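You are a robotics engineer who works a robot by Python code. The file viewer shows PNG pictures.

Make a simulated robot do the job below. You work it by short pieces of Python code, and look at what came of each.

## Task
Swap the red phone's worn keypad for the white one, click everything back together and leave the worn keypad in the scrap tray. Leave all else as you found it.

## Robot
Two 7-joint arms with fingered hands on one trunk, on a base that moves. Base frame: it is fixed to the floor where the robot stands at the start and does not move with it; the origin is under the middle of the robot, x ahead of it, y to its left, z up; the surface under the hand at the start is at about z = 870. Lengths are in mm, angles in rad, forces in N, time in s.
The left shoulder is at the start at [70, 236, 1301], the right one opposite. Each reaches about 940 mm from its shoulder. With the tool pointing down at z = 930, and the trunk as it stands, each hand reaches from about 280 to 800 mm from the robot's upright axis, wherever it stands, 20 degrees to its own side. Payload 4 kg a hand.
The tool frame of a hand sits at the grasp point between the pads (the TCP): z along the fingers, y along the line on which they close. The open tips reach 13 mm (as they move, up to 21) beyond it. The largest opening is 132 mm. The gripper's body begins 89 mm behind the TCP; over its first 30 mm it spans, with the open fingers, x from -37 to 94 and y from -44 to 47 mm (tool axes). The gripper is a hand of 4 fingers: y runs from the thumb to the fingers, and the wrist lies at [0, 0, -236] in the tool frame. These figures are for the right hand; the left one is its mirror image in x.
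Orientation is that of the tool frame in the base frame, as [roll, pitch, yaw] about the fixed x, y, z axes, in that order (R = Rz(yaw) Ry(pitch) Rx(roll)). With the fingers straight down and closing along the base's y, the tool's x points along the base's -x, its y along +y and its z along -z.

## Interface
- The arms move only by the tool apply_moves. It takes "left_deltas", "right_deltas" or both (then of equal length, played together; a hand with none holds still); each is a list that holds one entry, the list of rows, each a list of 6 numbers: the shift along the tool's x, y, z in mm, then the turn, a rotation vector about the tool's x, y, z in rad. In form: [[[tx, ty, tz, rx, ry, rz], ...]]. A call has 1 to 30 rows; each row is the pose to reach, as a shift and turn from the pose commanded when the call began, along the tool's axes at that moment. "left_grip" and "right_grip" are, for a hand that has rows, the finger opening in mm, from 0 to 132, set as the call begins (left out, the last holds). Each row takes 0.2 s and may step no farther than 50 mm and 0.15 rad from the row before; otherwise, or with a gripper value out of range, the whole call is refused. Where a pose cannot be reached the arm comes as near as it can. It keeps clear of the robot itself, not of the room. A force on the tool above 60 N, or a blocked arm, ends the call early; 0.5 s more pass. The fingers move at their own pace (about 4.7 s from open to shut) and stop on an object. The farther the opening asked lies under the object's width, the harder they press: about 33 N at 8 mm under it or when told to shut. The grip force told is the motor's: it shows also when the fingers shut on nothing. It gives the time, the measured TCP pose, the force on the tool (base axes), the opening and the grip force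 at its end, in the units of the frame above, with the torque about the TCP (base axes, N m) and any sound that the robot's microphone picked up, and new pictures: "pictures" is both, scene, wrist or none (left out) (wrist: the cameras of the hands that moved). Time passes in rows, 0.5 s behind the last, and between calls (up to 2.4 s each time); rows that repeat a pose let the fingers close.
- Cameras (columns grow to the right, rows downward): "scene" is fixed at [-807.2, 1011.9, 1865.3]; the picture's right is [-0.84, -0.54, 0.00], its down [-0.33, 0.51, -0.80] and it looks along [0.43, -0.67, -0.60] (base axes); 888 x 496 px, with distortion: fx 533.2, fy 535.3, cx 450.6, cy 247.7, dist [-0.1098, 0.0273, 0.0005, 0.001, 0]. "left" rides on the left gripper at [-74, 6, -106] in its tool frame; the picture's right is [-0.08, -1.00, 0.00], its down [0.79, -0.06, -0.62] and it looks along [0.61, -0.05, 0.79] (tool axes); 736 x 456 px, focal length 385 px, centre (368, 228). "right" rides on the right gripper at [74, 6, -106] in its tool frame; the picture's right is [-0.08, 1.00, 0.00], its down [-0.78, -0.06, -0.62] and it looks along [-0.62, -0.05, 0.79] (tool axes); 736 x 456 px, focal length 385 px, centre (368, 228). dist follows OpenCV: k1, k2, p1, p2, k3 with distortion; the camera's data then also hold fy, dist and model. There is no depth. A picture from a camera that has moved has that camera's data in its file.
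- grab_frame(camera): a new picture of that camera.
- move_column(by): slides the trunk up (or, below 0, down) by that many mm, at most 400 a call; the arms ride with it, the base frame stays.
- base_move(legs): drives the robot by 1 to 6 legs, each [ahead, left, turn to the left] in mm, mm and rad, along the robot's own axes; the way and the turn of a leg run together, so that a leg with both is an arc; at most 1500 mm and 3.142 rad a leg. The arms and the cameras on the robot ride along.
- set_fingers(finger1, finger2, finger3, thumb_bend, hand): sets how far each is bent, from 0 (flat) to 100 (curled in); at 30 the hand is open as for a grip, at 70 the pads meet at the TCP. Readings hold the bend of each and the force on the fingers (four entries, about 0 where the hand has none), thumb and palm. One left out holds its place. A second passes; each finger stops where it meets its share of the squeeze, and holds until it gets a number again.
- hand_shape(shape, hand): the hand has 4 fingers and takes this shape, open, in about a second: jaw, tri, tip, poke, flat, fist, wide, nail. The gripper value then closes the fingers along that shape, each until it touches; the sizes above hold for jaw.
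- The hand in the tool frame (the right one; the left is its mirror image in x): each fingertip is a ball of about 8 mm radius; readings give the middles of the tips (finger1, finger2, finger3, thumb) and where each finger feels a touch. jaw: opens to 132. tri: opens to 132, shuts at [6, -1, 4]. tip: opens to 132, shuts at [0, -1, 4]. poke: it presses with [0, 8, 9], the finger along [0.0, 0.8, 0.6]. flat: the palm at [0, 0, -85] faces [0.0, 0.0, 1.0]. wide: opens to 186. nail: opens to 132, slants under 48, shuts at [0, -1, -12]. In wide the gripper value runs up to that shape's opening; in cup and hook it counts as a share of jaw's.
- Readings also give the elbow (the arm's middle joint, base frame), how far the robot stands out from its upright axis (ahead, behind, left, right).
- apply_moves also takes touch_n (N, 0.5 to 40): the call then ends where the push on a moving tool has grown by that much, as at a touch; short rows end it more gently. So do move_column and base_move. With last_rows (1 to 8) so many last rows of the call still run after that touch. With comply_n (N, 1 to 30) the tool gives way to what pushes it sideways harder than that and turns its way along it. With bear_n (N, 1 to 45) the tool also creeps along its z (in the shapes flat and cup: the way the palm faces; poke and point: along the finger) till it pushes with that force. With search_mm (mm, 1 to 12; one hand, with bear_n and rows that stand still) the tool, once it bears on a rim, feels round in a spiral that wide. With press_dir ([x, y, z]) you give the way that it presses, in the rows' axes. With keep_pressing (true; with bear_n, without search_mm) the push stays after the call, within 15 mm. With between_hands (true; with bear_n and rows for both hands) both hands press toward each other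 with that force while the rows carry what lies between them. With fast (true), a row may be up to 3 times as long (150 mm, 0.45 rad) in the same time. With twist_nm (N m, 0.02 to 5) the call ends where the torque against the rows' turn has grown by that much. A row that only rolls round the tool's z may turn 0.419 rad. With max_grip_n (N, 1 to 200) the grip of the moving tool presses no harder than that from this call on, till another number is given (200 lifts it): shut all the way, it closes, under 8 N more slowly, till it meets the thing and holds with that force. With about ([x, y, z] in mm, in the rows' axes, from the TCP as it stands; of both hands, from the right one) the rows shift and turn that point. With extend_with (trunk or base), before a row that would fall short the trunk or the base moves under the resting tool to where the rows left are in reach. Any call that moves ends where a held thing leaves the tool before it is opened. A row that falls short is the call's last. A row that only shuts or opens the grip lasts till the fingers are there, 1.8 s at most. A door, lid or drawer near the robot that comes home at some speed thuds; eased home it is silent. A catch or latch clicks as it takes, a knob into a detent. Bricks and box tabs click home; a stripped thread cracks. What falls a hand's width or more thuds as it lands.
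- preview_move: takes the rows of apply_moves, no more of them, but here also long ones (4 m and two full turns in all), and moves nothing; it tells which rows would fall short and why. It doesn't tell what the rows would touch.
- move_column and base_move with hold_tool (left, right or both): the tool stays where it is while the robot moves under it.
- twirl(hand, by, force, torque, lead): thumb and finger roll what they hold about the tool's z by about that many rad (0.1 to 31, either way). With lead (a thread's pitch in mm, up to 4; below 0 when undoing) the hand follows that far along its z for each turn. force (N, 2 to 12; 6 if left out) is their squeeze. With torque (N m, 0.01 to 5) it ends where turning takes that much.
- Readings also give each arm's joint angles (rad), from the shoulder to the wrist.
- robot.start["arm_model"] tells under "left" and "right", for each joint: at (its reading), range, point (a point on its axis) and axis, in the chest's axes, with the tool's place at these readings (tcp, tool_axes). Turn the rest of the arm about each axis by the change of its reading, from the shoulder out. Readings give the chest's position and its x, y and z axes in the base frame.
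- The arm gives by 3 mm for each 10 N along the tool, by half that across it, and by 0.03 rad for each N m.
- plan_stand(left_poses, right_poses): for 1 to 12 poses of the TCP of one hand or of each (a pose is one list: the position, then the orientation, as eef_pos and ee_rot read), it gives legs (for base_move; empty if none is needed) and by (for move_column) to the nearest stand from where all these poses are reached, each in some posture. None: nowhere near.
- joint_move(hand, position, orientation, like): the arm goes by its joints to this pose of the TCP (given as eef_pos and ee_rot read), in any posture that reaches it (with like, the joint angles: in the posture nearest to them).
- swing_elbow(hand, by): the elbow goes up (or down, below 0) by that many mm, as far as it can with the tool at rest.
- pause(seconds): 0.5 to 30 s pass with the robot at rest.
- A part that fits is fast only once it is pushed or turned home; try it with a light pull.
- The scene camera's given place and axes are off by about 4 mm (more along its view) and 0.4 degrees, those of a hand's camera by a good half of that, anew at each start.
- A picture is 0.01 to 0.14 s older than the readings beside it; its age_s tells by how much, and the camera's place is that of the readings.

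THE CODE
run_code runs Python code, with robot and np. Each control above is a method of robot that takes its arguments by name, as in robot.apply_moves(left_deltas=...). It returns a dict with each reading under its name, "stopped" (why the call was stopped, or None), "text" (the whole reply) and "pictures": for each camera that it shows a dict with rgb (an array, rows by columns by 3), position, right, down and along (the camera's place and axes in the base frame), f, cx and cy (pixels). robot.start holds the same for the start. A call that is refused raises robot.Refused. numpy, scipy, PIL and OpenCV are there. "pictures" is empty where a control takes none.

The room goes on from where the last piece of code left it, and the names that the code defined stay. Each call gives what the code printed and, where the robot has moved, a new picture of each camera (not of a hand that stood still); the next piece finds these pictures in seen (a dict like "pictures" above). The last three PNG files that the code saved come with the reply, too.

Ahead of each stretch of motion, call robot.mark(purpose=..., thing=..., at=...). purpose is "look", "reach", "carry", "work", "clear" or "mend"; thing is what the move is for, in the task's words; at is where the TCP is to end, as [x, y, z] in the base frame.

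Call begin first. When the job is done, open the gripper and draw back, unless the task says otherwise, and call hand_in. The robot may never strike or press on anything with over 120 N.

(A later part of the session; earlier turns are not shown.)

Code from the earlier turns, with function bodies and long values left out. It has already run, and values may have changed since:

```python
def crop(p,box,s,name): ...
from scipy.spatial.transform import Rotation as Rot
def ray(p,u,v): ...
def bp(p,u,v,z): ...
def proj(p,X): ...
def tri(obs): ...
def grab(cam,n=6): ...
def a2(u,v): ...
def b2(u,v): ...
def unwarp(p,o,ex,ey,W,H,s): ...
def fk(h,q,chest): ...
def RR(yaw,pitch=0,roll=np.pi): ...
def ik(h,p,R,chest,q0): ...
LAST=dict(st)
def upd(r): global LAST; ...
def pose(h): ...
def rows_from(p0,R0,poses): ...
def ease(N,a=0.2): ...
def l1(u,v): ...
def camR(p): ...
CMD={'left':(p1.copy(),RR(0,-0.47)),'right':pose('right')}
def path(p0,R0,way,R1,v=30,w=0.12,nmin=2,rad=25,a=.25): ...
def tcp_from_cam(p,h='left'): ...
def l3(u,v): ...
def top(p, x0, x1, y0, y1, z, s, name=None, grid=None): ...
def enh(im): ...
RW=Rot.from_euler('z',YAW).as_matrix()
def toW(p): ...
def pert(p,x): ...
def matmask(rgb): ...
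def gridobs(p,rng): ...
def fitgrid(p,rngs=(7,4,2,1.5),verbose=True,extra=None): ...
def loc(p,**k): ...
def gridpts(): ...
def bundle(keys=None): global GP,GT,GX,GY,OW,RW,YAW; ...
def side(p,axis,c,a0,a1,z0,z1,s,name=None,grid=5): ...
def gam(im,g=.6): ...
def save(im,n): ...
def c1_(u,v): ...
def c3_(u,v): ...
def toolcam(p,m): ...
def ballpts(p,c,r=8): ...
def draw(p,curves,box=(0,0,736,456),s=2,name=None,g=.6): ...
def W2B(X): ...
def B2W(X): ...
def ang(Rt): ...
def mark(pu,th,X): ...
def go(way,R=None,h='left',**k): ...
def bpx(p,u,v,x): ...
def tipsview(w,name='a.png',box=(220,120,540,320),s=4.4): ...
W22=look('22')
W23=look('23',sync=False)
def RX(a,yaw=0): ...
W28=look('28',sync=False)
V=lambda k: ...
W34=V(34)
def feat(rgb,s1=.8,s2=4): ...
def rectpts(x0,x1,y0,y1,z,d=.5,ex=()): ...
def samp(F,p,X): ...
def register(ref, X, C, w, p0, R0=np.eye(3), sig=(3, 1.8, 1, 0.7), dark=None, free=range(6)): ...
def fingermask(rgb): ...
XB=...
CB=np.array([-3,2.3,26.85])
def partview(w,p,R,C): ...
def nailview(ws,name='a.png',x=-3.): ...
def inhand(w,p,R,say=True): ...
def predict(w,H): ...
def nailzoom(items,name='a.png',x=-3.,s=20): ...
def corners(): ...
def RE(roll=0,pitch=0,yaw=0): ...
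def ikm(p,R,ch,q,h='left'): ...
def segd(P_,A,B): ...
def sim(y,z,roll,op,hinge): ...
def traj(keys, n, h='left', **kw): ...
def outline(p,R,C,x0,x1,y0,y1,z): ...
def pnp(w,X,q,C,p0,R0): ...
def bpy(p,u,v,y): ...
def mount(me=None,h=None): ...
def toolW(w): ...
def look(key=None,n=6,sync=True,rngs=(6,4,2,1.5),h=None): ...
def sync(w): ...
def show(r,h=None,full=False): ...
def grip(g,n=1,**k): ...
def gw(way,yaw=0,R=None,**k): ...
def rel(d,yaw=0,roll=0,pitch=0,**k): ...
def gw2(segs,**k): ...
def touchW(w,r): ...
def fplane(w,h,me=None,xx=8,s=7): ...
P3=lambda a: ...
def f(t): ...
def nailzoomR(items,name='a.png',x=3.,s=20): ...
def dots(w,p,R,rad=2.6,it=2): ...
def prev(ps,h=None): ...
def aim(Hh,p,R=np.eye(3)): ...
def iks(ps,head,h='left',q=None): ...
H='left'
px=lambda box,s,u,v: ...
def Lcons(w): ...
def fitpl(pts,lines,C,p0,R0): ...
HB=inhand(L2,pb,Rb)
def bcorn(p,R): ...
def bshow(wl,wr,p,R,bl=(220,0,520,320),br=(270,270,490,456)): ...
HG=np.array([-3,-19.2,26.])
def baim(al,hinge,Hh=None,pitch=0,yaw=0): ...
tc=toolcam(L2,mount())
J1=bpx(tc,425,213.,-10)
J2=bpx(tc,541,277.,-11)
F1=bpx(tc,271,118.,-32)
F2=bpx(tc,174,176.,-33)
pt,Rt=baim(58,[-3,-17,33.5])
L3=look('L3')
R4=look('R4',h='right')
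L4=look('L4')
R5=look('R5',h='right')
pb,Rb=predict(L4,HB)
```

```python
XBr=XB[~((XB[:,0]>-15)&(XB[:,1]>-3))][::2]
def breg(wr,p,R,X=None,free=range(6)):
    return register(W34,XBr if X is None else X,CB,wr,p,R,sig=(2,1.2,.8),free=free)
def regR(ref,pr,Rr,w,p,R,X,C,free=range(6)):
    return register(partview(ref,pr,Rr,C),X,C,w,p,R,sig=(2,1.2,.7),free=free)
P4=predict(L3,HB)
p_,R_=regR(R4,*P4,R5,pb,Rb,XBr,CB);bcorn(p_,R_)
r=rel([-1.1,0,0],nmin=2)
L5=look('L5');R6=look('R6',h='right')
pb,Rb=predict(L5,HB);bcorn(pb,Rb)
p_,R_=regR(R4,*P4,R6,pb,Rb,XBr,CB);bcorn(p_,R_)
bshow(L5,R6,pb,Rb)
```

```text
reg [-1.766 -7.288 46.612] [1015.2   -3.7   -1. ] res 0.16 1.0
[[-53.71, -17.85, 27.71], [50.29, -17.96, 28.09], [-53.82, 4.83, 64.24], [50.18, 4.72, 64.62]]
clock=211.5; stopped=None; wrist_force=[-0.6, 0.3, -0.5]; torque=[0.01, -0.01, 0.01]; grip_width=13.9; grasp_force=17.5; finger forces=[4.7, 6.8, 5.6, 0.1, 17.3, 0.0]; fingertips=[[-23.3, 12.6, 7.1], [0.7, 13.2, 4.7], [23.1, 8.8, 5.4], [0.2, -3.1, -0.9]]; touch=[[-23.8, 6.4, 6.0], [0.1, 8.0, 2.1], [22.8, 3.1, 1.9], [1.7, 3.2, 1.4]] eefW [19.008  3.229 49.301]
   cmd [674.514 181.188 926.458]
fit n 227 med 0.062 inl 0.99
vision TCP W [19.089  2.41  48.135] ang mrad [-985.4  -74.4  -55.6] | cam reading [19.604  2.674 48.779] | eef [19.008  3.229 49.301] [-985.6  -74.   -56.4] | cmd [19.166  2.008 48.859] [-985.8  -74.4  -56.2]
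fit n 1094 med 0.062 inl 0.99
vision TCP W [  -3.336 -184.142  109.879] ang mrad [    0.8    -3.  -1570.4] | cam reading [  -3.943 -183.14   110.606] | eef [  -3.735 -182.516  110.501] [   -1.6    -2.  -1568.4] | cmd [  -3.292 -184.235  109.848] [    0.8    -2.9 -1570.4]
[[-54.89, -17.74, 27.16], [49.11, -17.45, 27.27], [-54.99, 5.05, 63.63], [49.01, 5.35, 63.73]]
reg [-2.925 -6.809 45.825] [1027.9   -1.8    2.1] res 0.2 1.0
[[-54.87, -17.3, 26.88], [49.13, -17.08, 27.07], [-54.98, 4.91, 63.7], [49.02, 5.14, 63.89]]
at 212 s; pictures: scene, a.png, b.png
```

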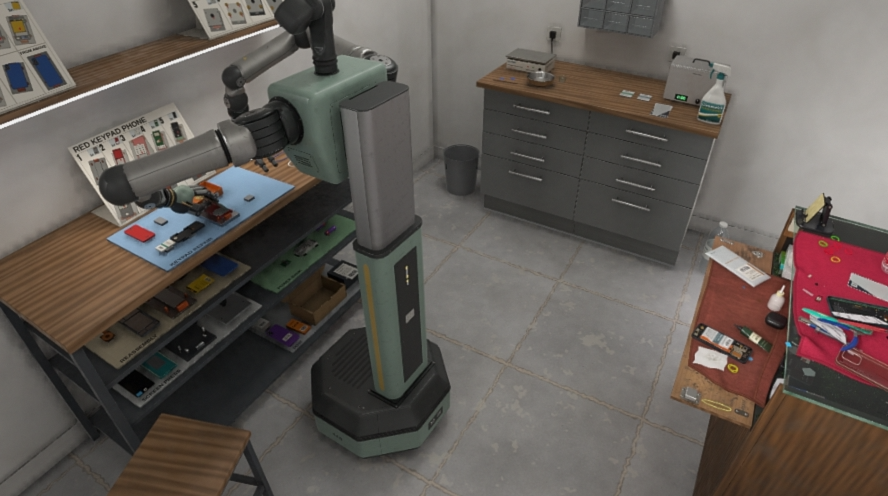

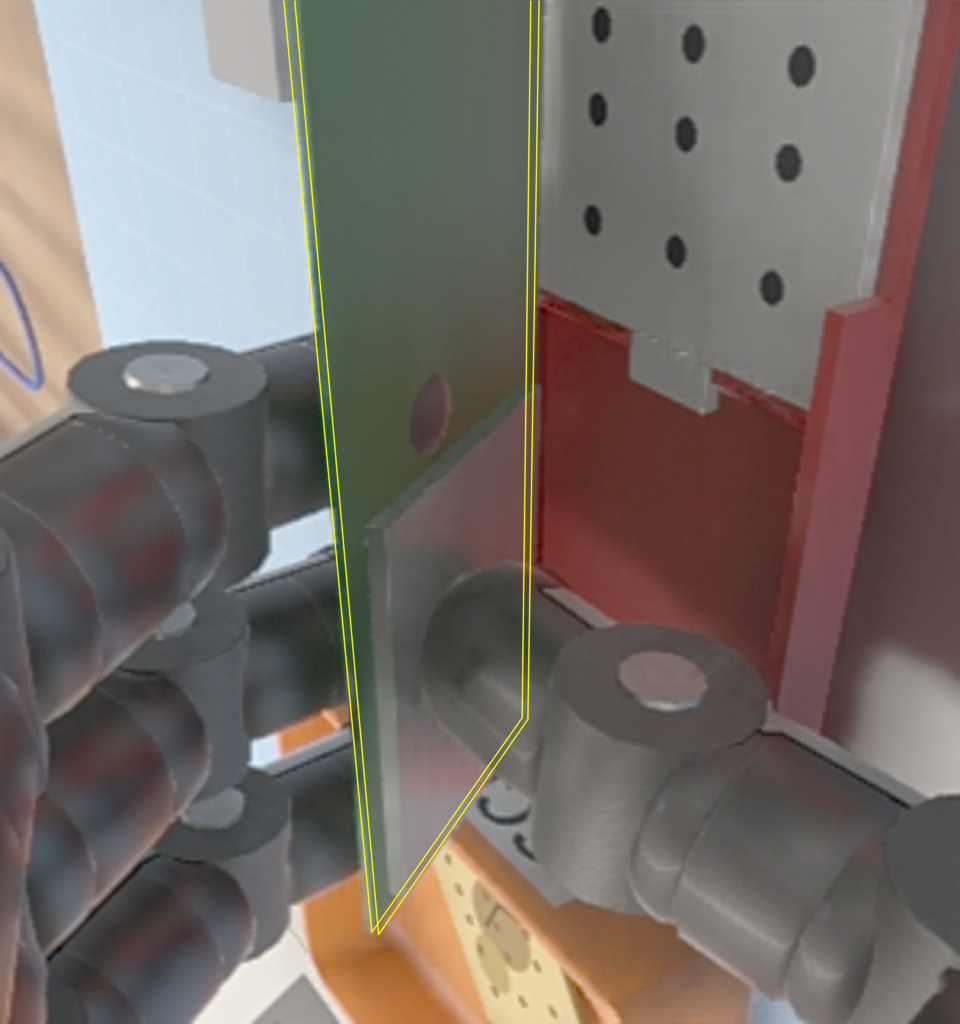

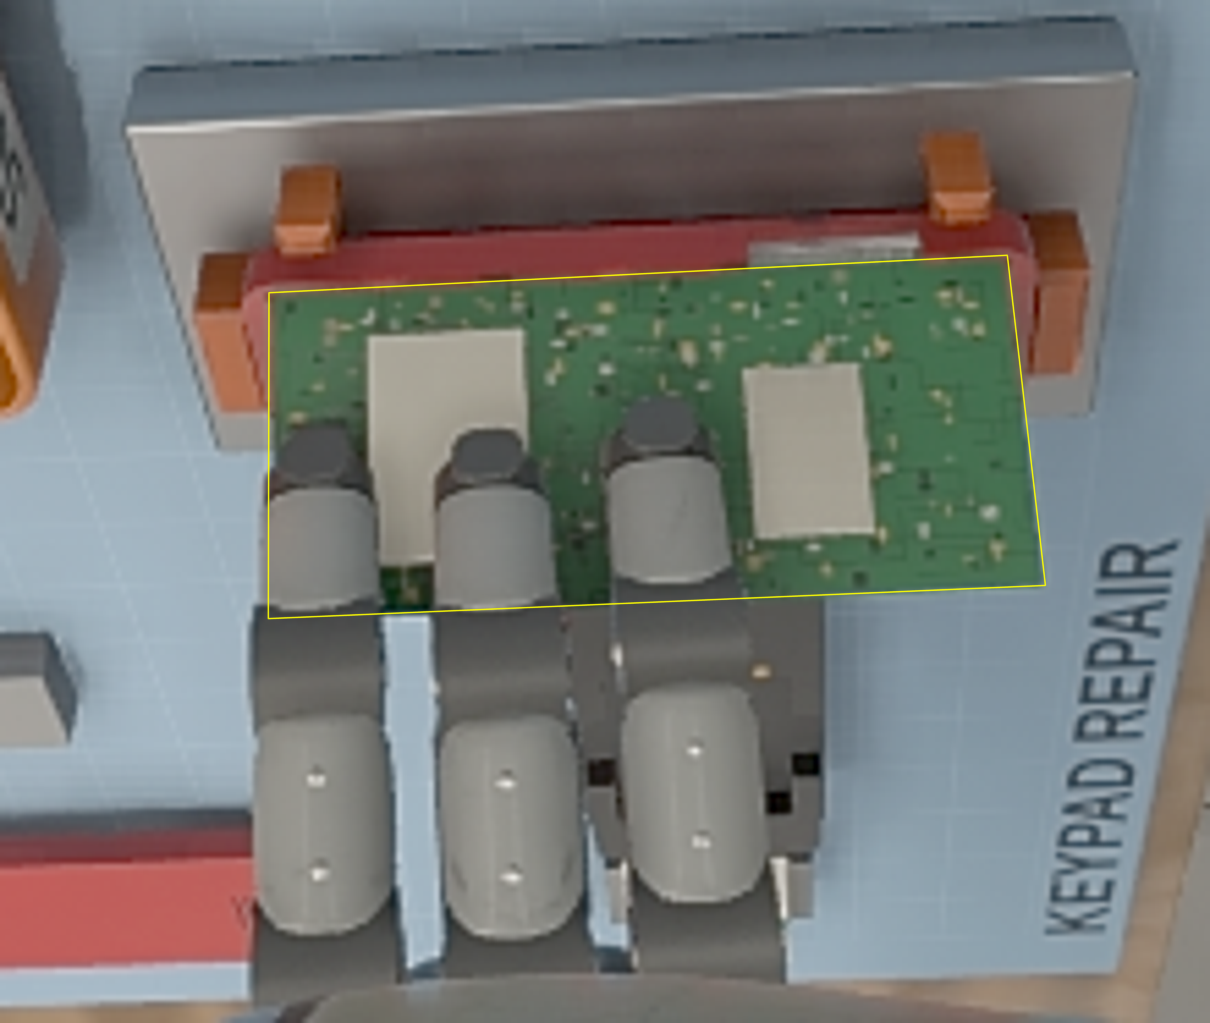

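```python
r=rel([0,-1.1,-1.2],nmin=2)
L6=look('L6');R7=look('R7',h='right')
pb,Rb=predict(L6,HB);bcorn(pb,Rb)
p_,R_=regR(R4,*P4,R7,pb,Rb,XBr,CB);bcorn(p_,R_)
bshow(L6,R7,pb,Rb)
```

```text
clock=212.1; stopped=None; wrist_force=[0.0, 0.9, 0.1]; torque=[0.01, -0.01, -0.02]; grip_width=13.9; grasp_force=17.5; finger forces=[4.8, 6.8, 5.6, 0.0, 17.2, 0.0]; fingertips=[[-23.3, 12.6, 7.1], [0.7, 13.2, 4.7], [23.1, 8.8, 5.4], [0.2, -3.1, -0.9]]; touch=[[-23.2, 6.4, 5.5], [-0.1, 7.3, 2.3], [22.8, 3.3, 2.2], [0.5, 3.0, 2.0]] eefW [18.911  1.131 49.001]
   cmd [674.47  180.487 924.534]
fit n 229 med 0.062 inl 0.99
vision TCP W [19.007  1.148 47.21 ] ang mrad [-985.5  -74.4  -56.3] | cam reading [18.646  1.236 47.645] | eef [18.911  1.131 49.001] [-985.6  -74.   -57.4] | cmd [19.089  1.31  46.935] [-985.4  -74.4  -55.6]
fit n 1099 med 0.059 inl 1.0
vision TCP W [  -3.343 -184.176  109.864] ang mrad [    0.8    -3.  -1570.4] | cam reading [  -3.851 -183.236  110.612] | eef [  -3.74  -182.616  110.501] [   -1.6    -2.  -1568.4] | cmd [  -3.336 -184.142  109.879] [    0.8    -3.  -1570.4]
[[-54.98, -18.95, 26.24], [49.02, -18.73, 26.35], [-55.07, 3.85, 62.7], [48.93, 4.06, 62.81]]
reg [-3.03  -8.018 44.896] [1030.4   -1.5    1.7] res 0.24 1.0
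[[-54.98, -18.44, 25.94], [49.02, -18.26, 26.1], [-55.08, 3.68, 62.81], [48.92, 3.86, 62.98]]
at 212 s; pictures: scene, a.png, b.png
```

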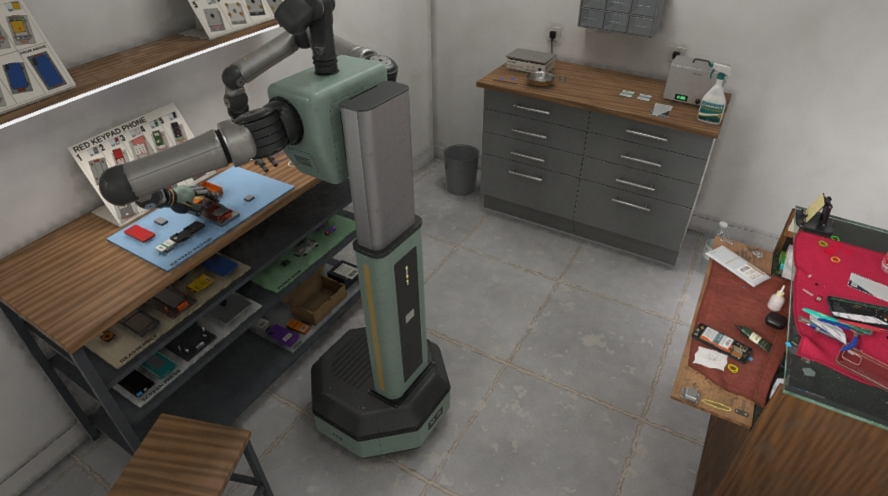

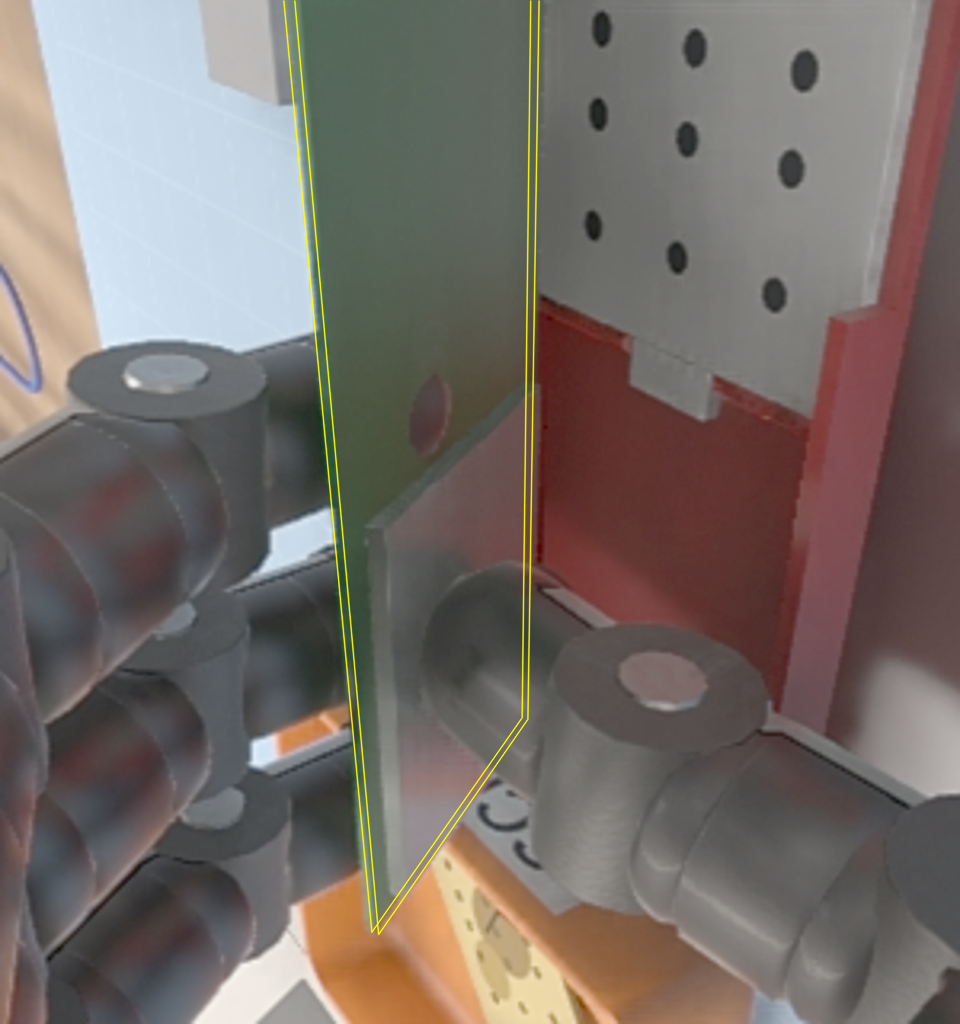

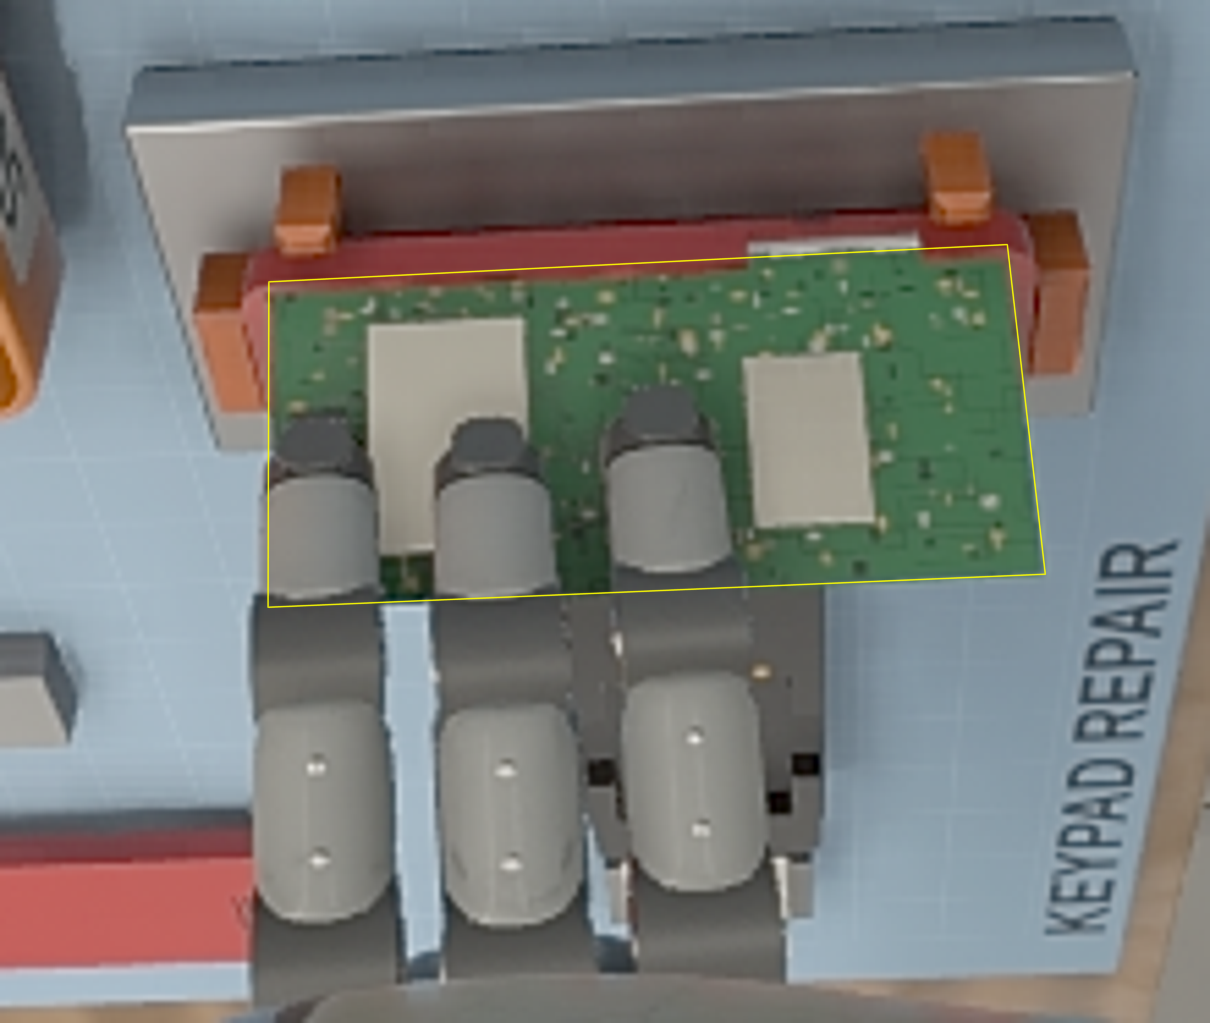

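```python
r=upd(robot.set_fingers(finger1=40,finger2=40,finger3=40,thumb_bend=71,hand='left'));show(r);print(LAST['left_bend'])
L7=look('L7');R8=look('R8',h='right')
XB2=XB[(XB[:,1]>-15)][::2]
pb,Rb=regR(R4,*P4,R8,pb,Rb,XBr[XBr[:,1]>-15],CB);bcorn(pb,Rb)
bshow(L7,R8,pb,Rb)
```

```text
clock=213.4; stopped=None; wrist_force=[-0.3, -0.5, -1.4]; mean force=[-0.11, 0.17, 0.22]; torque=[0.02, -0.01, 0.02]; grip_width=38.7; grasp_force=0.0; finger forces=[0.1, 0.0, 0.0, 0.1, 0.0, 0.0]; fingertips=[[-23.3, 42.4, 11.2], [0.7, 42.9, 8.4], [22.8, 37.3, 8.9], [-0.4, -5.2, -0.3]] eefW [18.92   1.331 49.001]
[48.0, 49.0, 51.0, 71.0]
fit n 329 med 0.072 inl 0.97
vision TCP W [19.118  1.366 47.244] ang mrad [-985.4  -74.5  -55.8] | cam reading [18.693  1.468 47.743] | eef [18.92   1.331 49.001] [-985.6  -75.   -56.4] | cmd [19.007  1.148 47.21 ] [-985.5  -74.4  -56.3]
fit n 1092 med 0.058 inl 0.99
vision TCP W [  -3.297 -184.213  109.866] ang mrad [    0.7    -3.  -1570.4] | cam reading [  -3.847 -183.236  110.612] | eef [  -3.74  -182.616  110.501] [   -1.6    -2.  -1568.4] | cmd [  -3.343 -184.176  109.864] [    0.8    -3.  -1570.4]
reg [-2.148 -9.722 45.13 ] [1085.5   41.9    4.9] res 0.3 1.0
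[[-54.87, -19.26, 27.91], [49.04, -18.75, 23.56], [-53.38, 0.81, 65.91], [50.53, 1.32, 61.56]]
at 213 s; pictures: scene, left, a.png, b.png
```

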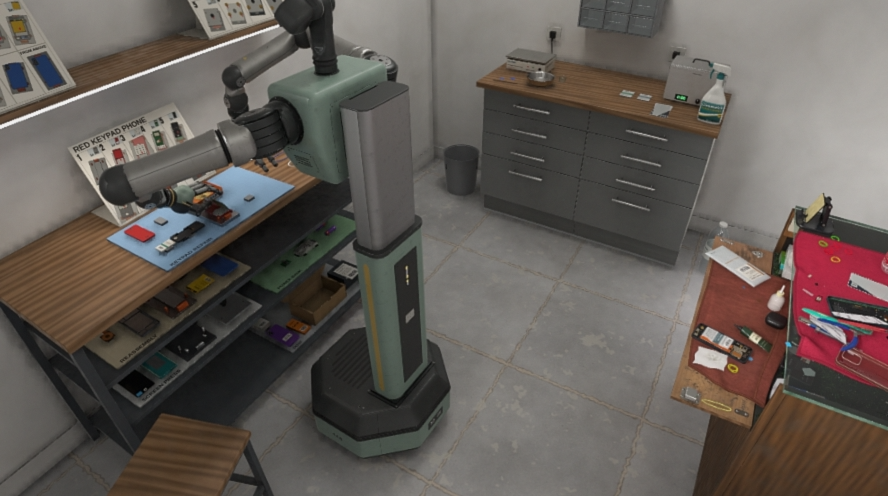

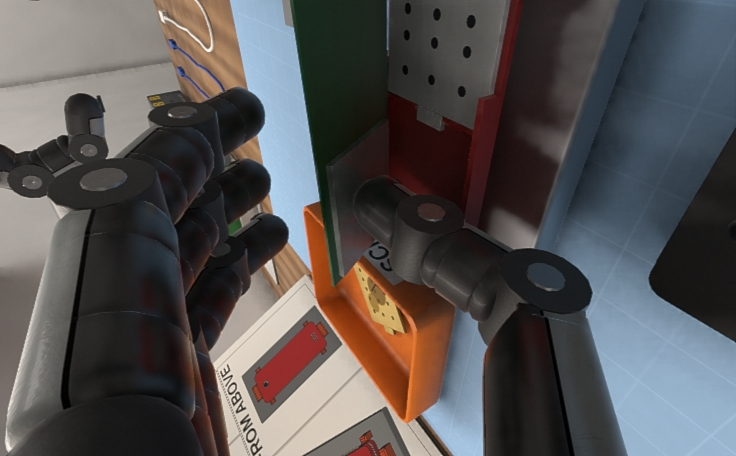

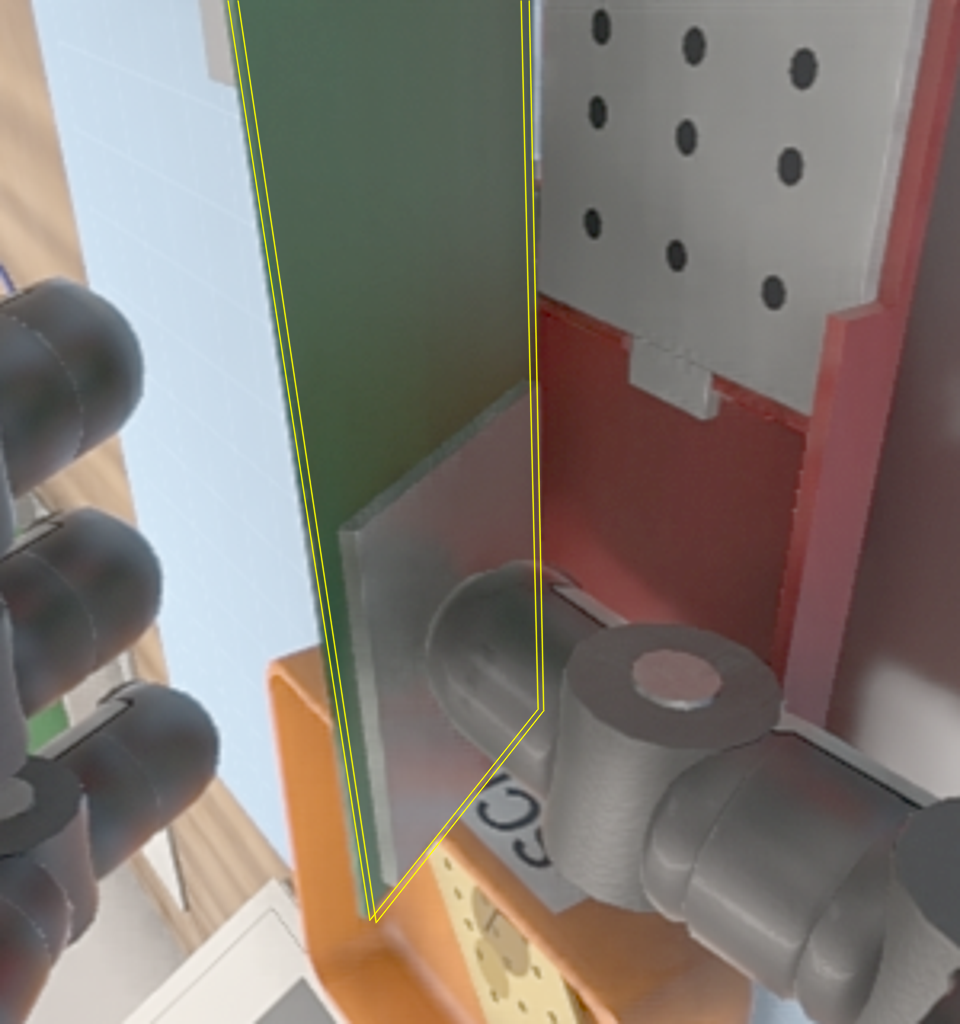

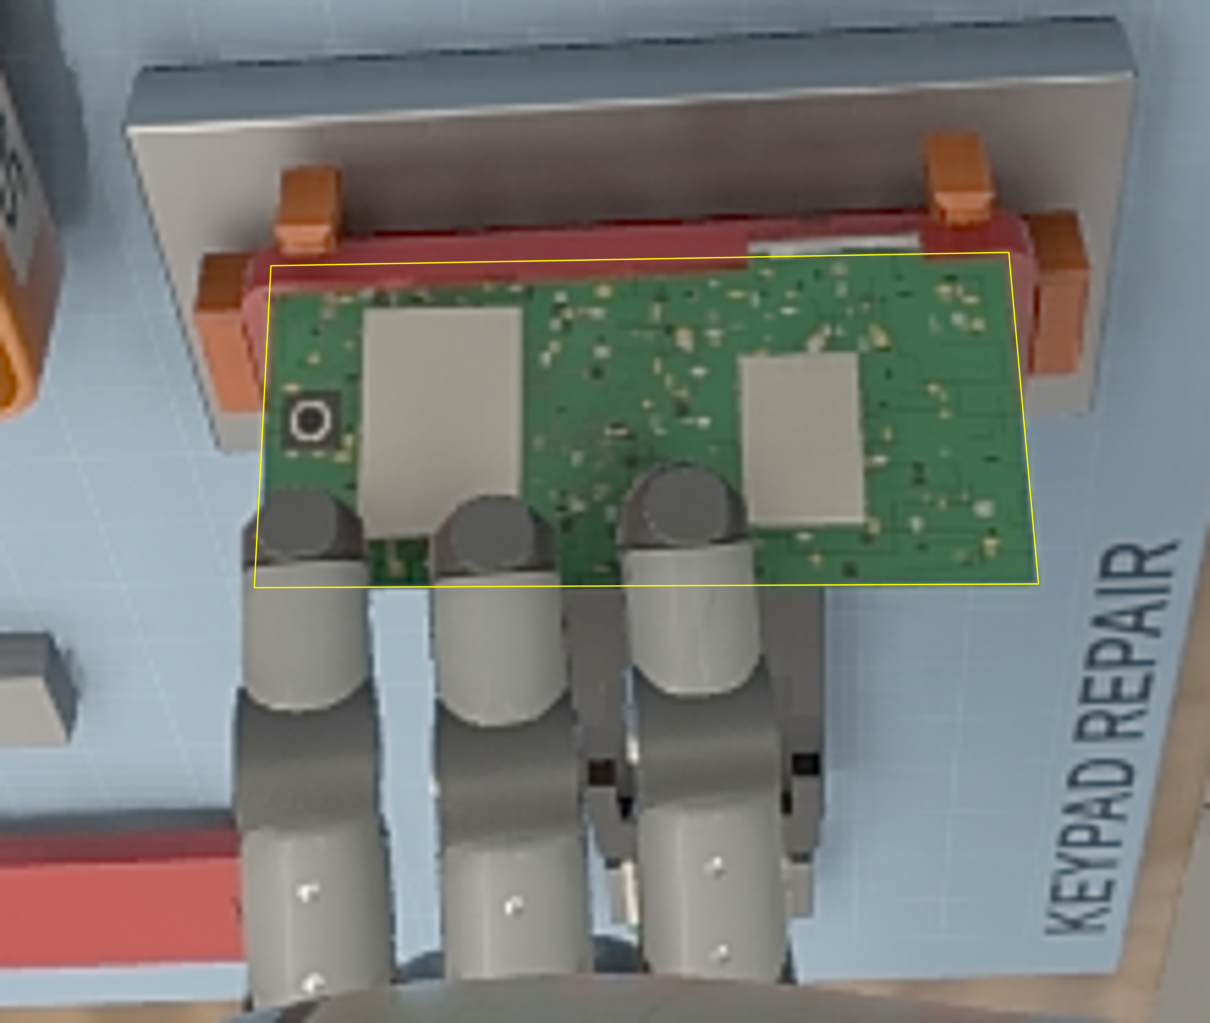

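```python
TH=np.array([0,-4.6,-.5]);p,Rt=toolW(L7);print(p+Rt@TH)
def tk(x,y,z,ro,pi=0,ya=0): return np.r_[np.array([x,y,z])-RE(ro,pi,ya)@TH,ro,pi,ya]
ks=[tk(19,11,42,-.72,-.055,-.04),tk(18.7,17.5,40.3,-.45,-.035,-.025),tk(18.4,23.5,39.8,-.22,-.02,-.012)]
mark('carry','circuit board',tk(18.4,33,37,0)[:3])
r=traj(ks,12)
L8=look('L8');R9=look('R9',h='right');p,Rt=toolW(L8);print('thumb',p+Rt@TH)
Rb=Rot.from_euler('xyz',[.55,.02,0]).as_matrix();pb=np.array([-3,-19,25.6])+Rb@(CB-HG)
pb,Rb=register(W34,XB2,CB,R9,pb,Rb,sig=(3,2,1.2,.8));bcorn(pb,Rb)
bshow(L8,R9,pb,Rb)
```

```text
[19.548  4.305 43.696]
clock=216.3; stopped=None; wrist_force=[0.2, 0.1, -0.3]; torque=[0.01, -0.02, 0.0]; grip_width=50.8; grasp_force=0.1; finger forces=[0.0, 0.0, 0.0, 0.1, 0.2, 0.0]; fingertips=[[-22.8, 56.1, 8.2], [0.3, 56.7, 5.3], [23.1, 57.1, 4.5], [-0.4, -5.2, -0.3]] eefW [18.099 20.29  41.201]
fit n 497 med 0.028 inl 1.0
vision TCP W [18.382 19.888 40.559] ang mrad [-218.8  -19.6  -17.8] | cam reading [18.368 19.801 41.058] | eef [18.099 20.29  41.201] [-218.6  -19.   -19.4] | cmd [18.335 18.902 40.316] [-220.  -20.  -12.]
fit n 1082 med 0.062 inl 0.99
vision TCP W [  -3.379 -184.056  109.824] ang mrad [    0.9    -3.2 -1570.4] | cam reading [  -3.934 -182.967  110.588] | eef [  -3.83  -182.411  110.401] [   -1.6    -3.  -1568.4] | cmd [  -3.297 -184.213  109.866] [    0.7    -3.  -1570.4]
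thumb [18.474 24.486 40.049]
reg [-2.686 -0.198 37.51 ] [566.3  38.3  -8.1] res 1.07 1.0
[[-55.26, -17.46, 27.26], [48.66, -18.3, 23.28], [-54.08, 18.82, 50.31], [49.84, 17.98, 46.33]]
at 216 s; pictures: scene, left, a.png, b.png
```

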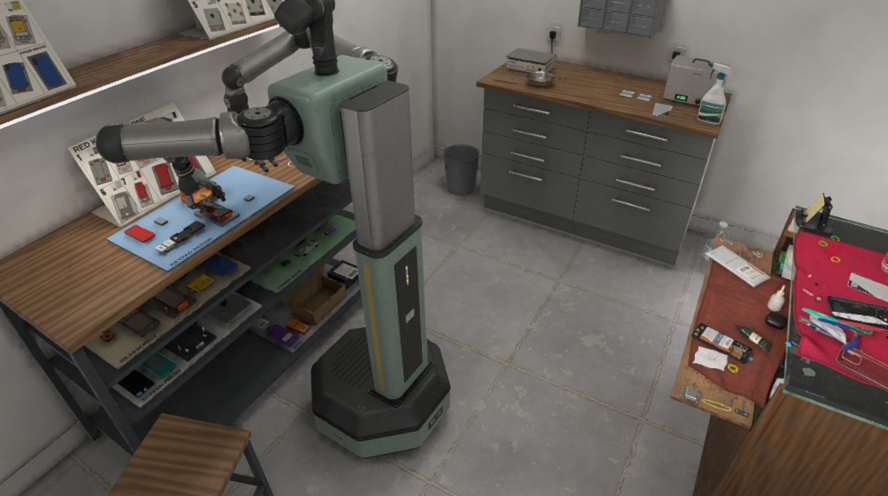

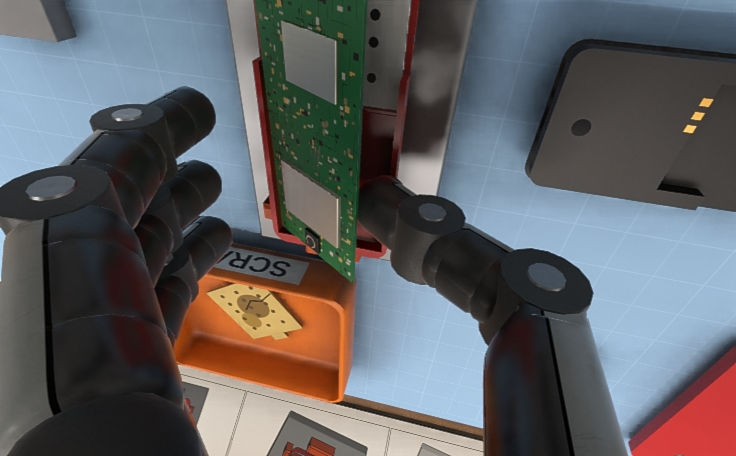

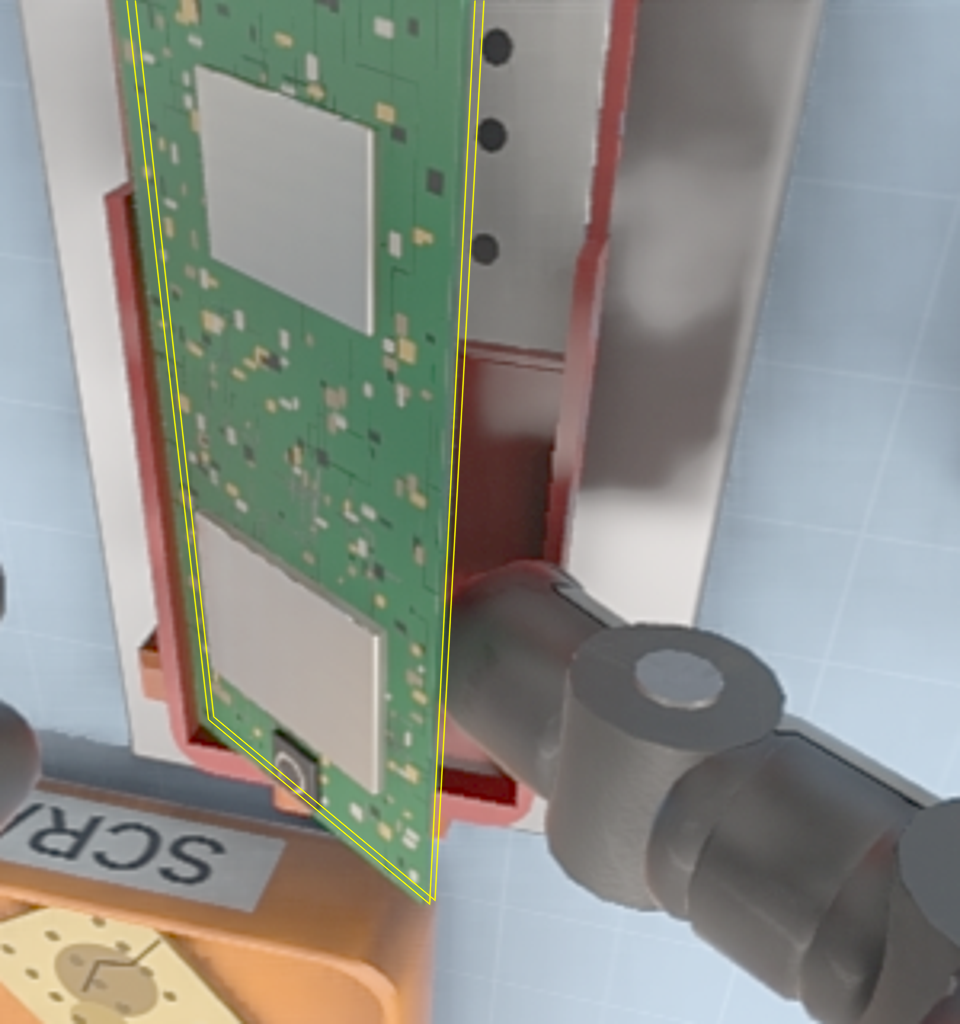

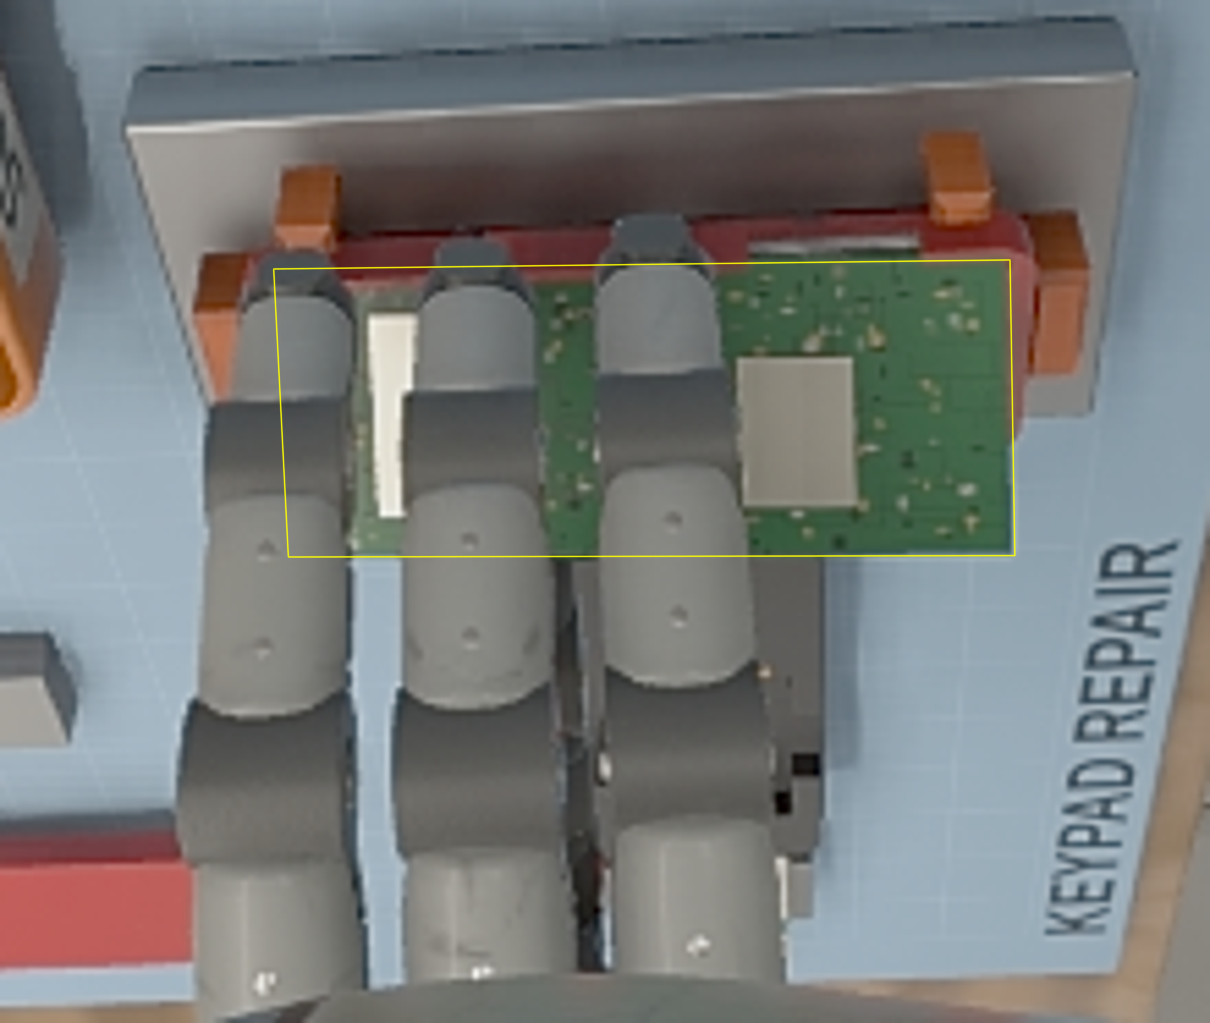

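```python
pb,Rb=register(W34,XB2,CB,L8,pb+[0,-1,0],Rb,dark=fingermask);bcorn(pb,Rb)
ks=[tk(18.4,27.8,39.2,-.22,-.02,-.018),tk(18.4,30.8,37.8,-.22,-.02,-.018),tk(18.4,33.6,35.8,-.22,-.02,-.018)]
r=traj(ks,8)
L9=look('L9');R10=look('R10',h='right');p,Rt=toolW(L9);print('thumb',p+Rt@TH)
pb,Rb=register(W34,XB2,CB,L9,CB.copy(),np.eye(3),dark=fingermask);bcorn(pb,Rb)
bshow(L9,R10,pb,Rb,bl=(180,0,480,320))
```

```text
reg [-2.708 -0.786 38.397] [554.3  40.4 -10. ] res 0.63 0.78
[[-55.33, -18.09, 28.47], [48.58, -19.13, 24.27], [-54.05, 18.46, 51.08], [49.86, 17.42, 46.88]]
clock=219.1; stopped=None; wrist_force=[0.1, 0.2, 0.8]; torque=[0.0, 0.04, -0.04]; grip_width=54.4; grasp_force=0.0; finger forces=[0.0, 0.0, 0.1, 0.1, 0.2, 0.0]; fingertips=[[-22.9, 57.3, 5.1], [0.3, 56.7, 5.3], [23.1, 57.1, 4.5], [0.0, -8.2, 3.0]] eefW [17.023 29.449 36.501]
fit n 472 med 0.027 inl 1.0
vision TCP W [17.181 28.259 35.642] ang mrad [-218.6  -18.6  -18.1] | cam reading [17.135 26.813 36.594] | eef [17.023 29.449 36.501] [-218.6  -19.   -19.4] | cmd [18.307 29.003 36.316] [-220.  -20.  -18.]
fit n 1106 med 0.062 inl 1.0
vision TCP W [  -3.206 -184.078  109.874] ang mrad [    0.8    -3.1 -1570.3] | cam reading [  -3.749 -183.052  110.604] | eef [  -3.635 -182.52   110.501] [   -1.6    -2.  -1568.4] | cmd [  -3.379 -184.056  109.824] [    0.9    -3.2 -1570.4]
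thumb [17.273 32.857 35.133]
reg [-3.064  2.513 26.966] [-1.8  3.4 -5.4] res 0.56 0.78
[[-55.18, -18.71, 26.33], [48.82, -19.27, 25.98], [-54.95, 24.29, 26.26], [49.05, 23.73, 25.9]]
at 219 s; pictures: scene, left, a.png, b.png
```

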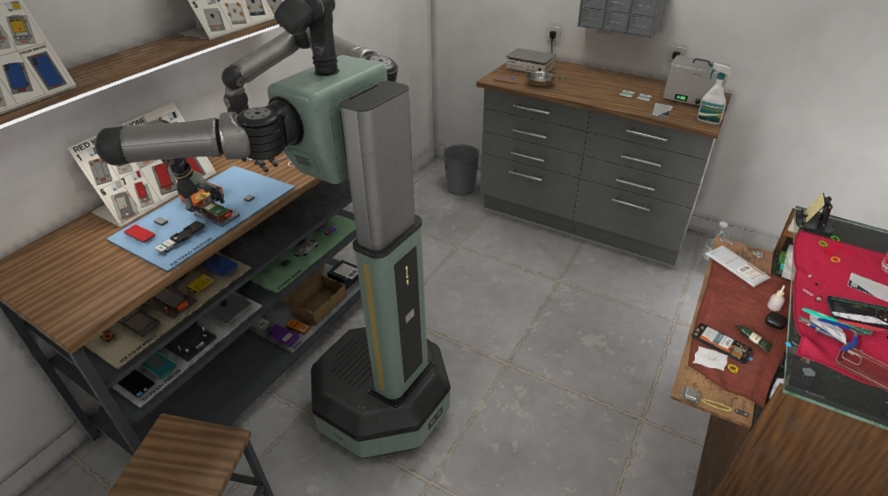

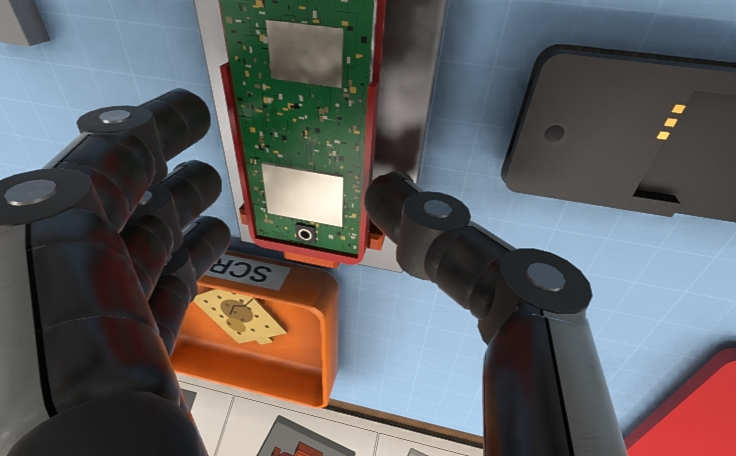

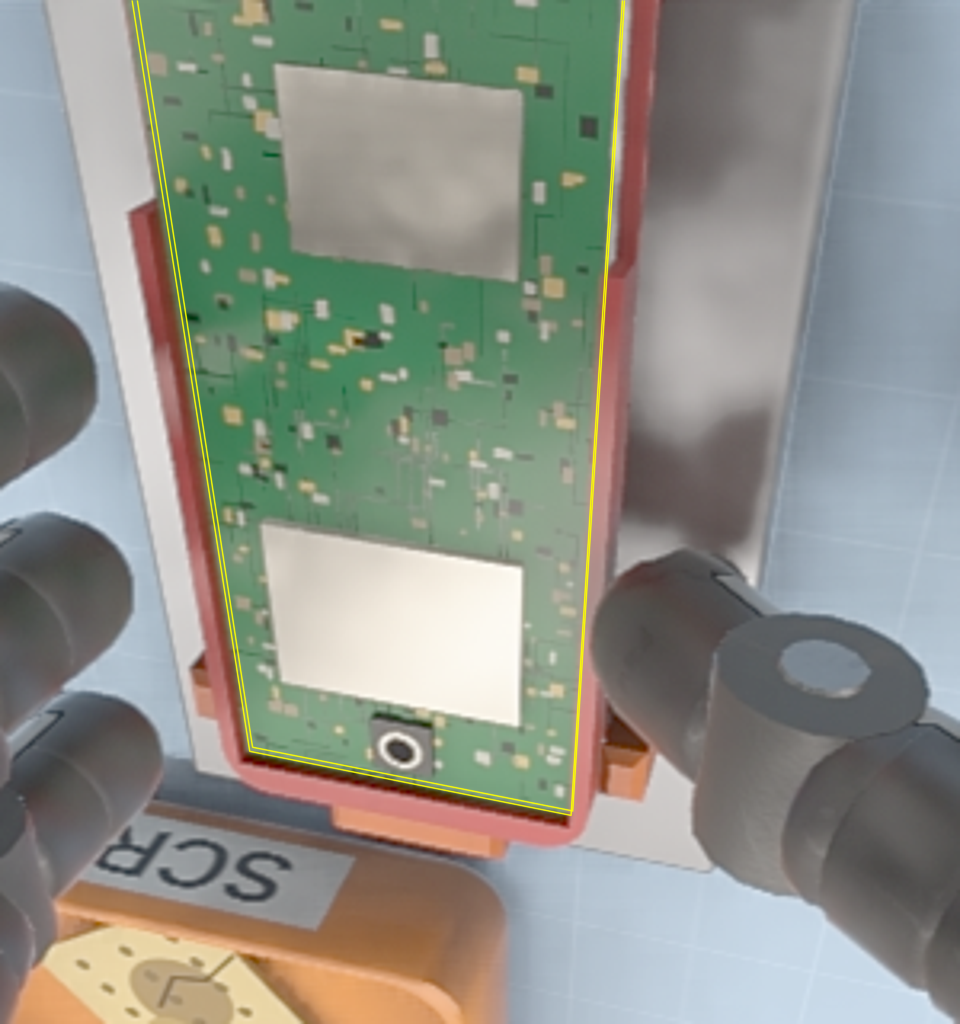

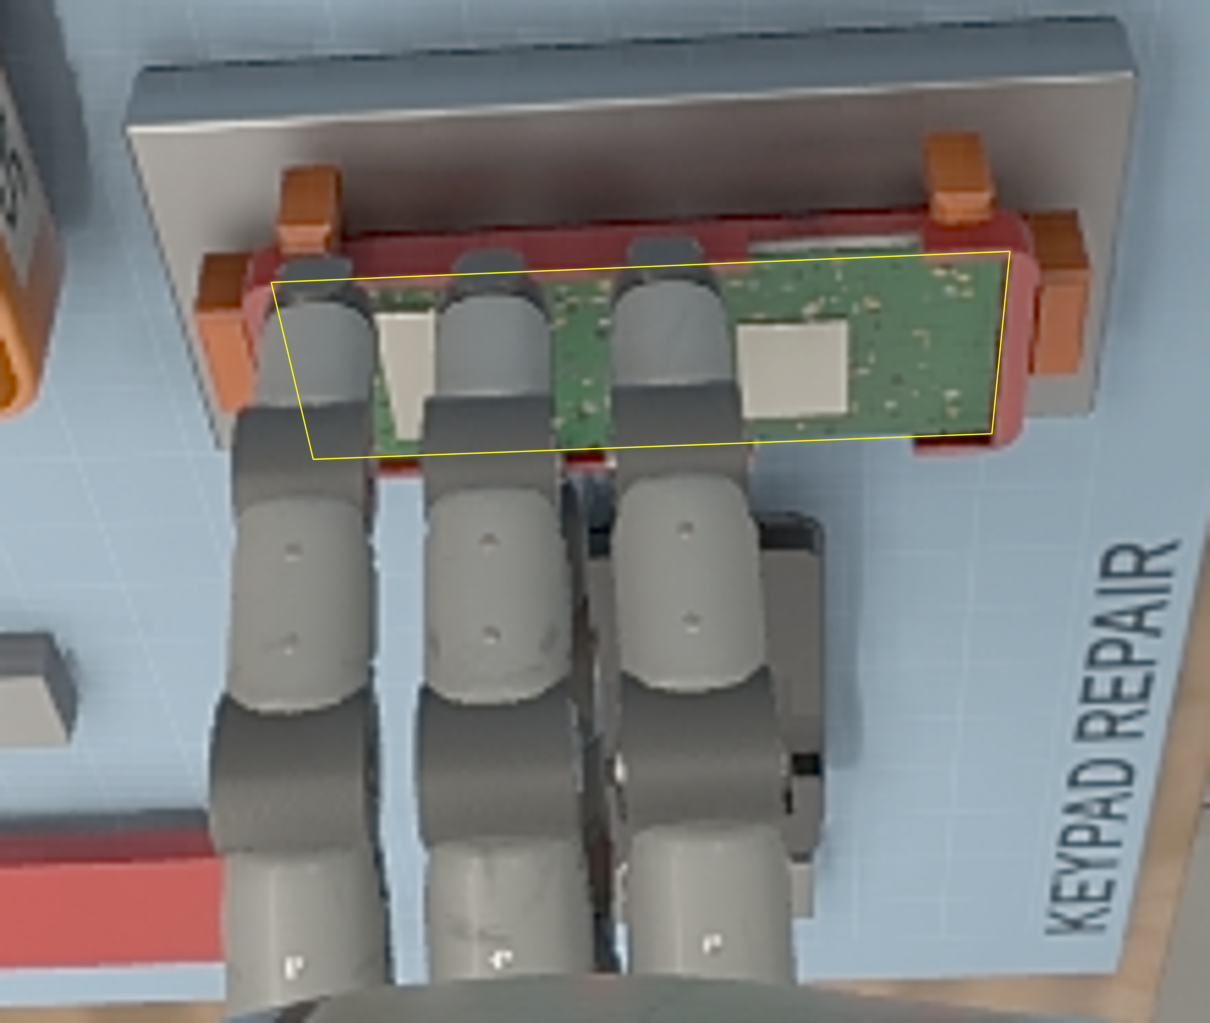

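```python
mark('reach','black frame',[-7.85,122.4,11.4])
p0=B2W(CMD[H][0]);R0=RW.T@CMD[H][1]
r=gw2([(p0+[0,1,14],R0,10),([p0+[0,4,30],[-7.85,122.4,58]],-np.pi/2,20)],hold=0)
r=upd(robot.hand_shape(shape='nail',hand='left'));show(r)
L10=look('L10');R11=look('R11',h='right')
pb,Rb=register(W34,XB2,CB,R11,pb,Rb,sig=(2,1.2,.8));bcorn(pb,Rb)
save(np.hstack([gam(top(w,-65,60,-30,35,35,7,grid=10),.5) for w in(W22,W23,W28)]),'a.png')
draw(R11,[],(270,270,490,456),5.5,'b.png',g=.6)
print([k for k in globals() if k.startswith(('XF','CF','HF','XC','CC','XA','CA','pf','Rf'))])
```

```text
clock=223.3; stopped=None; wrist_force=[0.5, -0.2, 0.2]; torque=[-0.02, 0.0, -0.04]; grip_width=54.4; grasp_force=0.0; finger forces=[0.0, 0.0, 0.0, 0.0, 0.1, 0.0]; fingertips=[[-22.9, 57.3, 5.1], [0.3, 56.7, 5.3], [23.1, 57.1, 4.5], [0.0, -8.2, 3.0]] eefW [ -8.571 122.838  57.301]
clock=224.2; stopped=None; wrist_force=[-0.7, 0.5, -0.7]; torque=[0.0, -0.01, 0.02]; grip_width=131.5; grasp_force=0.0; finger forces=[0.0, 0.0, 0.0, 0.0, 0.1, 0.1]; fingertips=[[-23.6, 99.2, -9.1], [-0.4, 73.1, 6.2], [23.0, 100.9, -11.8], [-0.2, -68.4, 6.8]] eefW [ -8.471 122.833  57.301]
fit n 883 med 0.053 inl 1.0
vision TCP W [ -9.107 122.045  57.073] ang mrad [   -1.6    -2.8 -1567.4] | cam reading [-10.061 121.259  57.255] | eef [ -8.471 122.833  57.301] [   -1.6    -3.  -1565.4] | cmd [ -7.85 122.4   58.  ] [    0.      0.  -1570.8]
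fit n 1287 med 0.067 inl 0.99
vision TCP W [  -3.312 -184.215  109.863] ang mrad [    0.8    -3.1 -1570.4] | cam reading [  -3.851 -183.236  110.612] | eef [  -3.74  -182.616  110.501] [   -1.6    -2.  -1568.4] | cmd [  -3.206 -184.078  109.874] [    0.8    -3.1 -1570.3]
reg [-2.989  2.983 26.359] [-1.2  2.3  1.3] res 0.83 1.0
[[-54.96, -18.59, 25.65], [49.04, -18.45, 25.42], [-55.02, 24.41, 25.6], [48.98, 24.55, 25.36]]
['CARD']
at 224 s; pictures: scene, left, a.png, b.png
```

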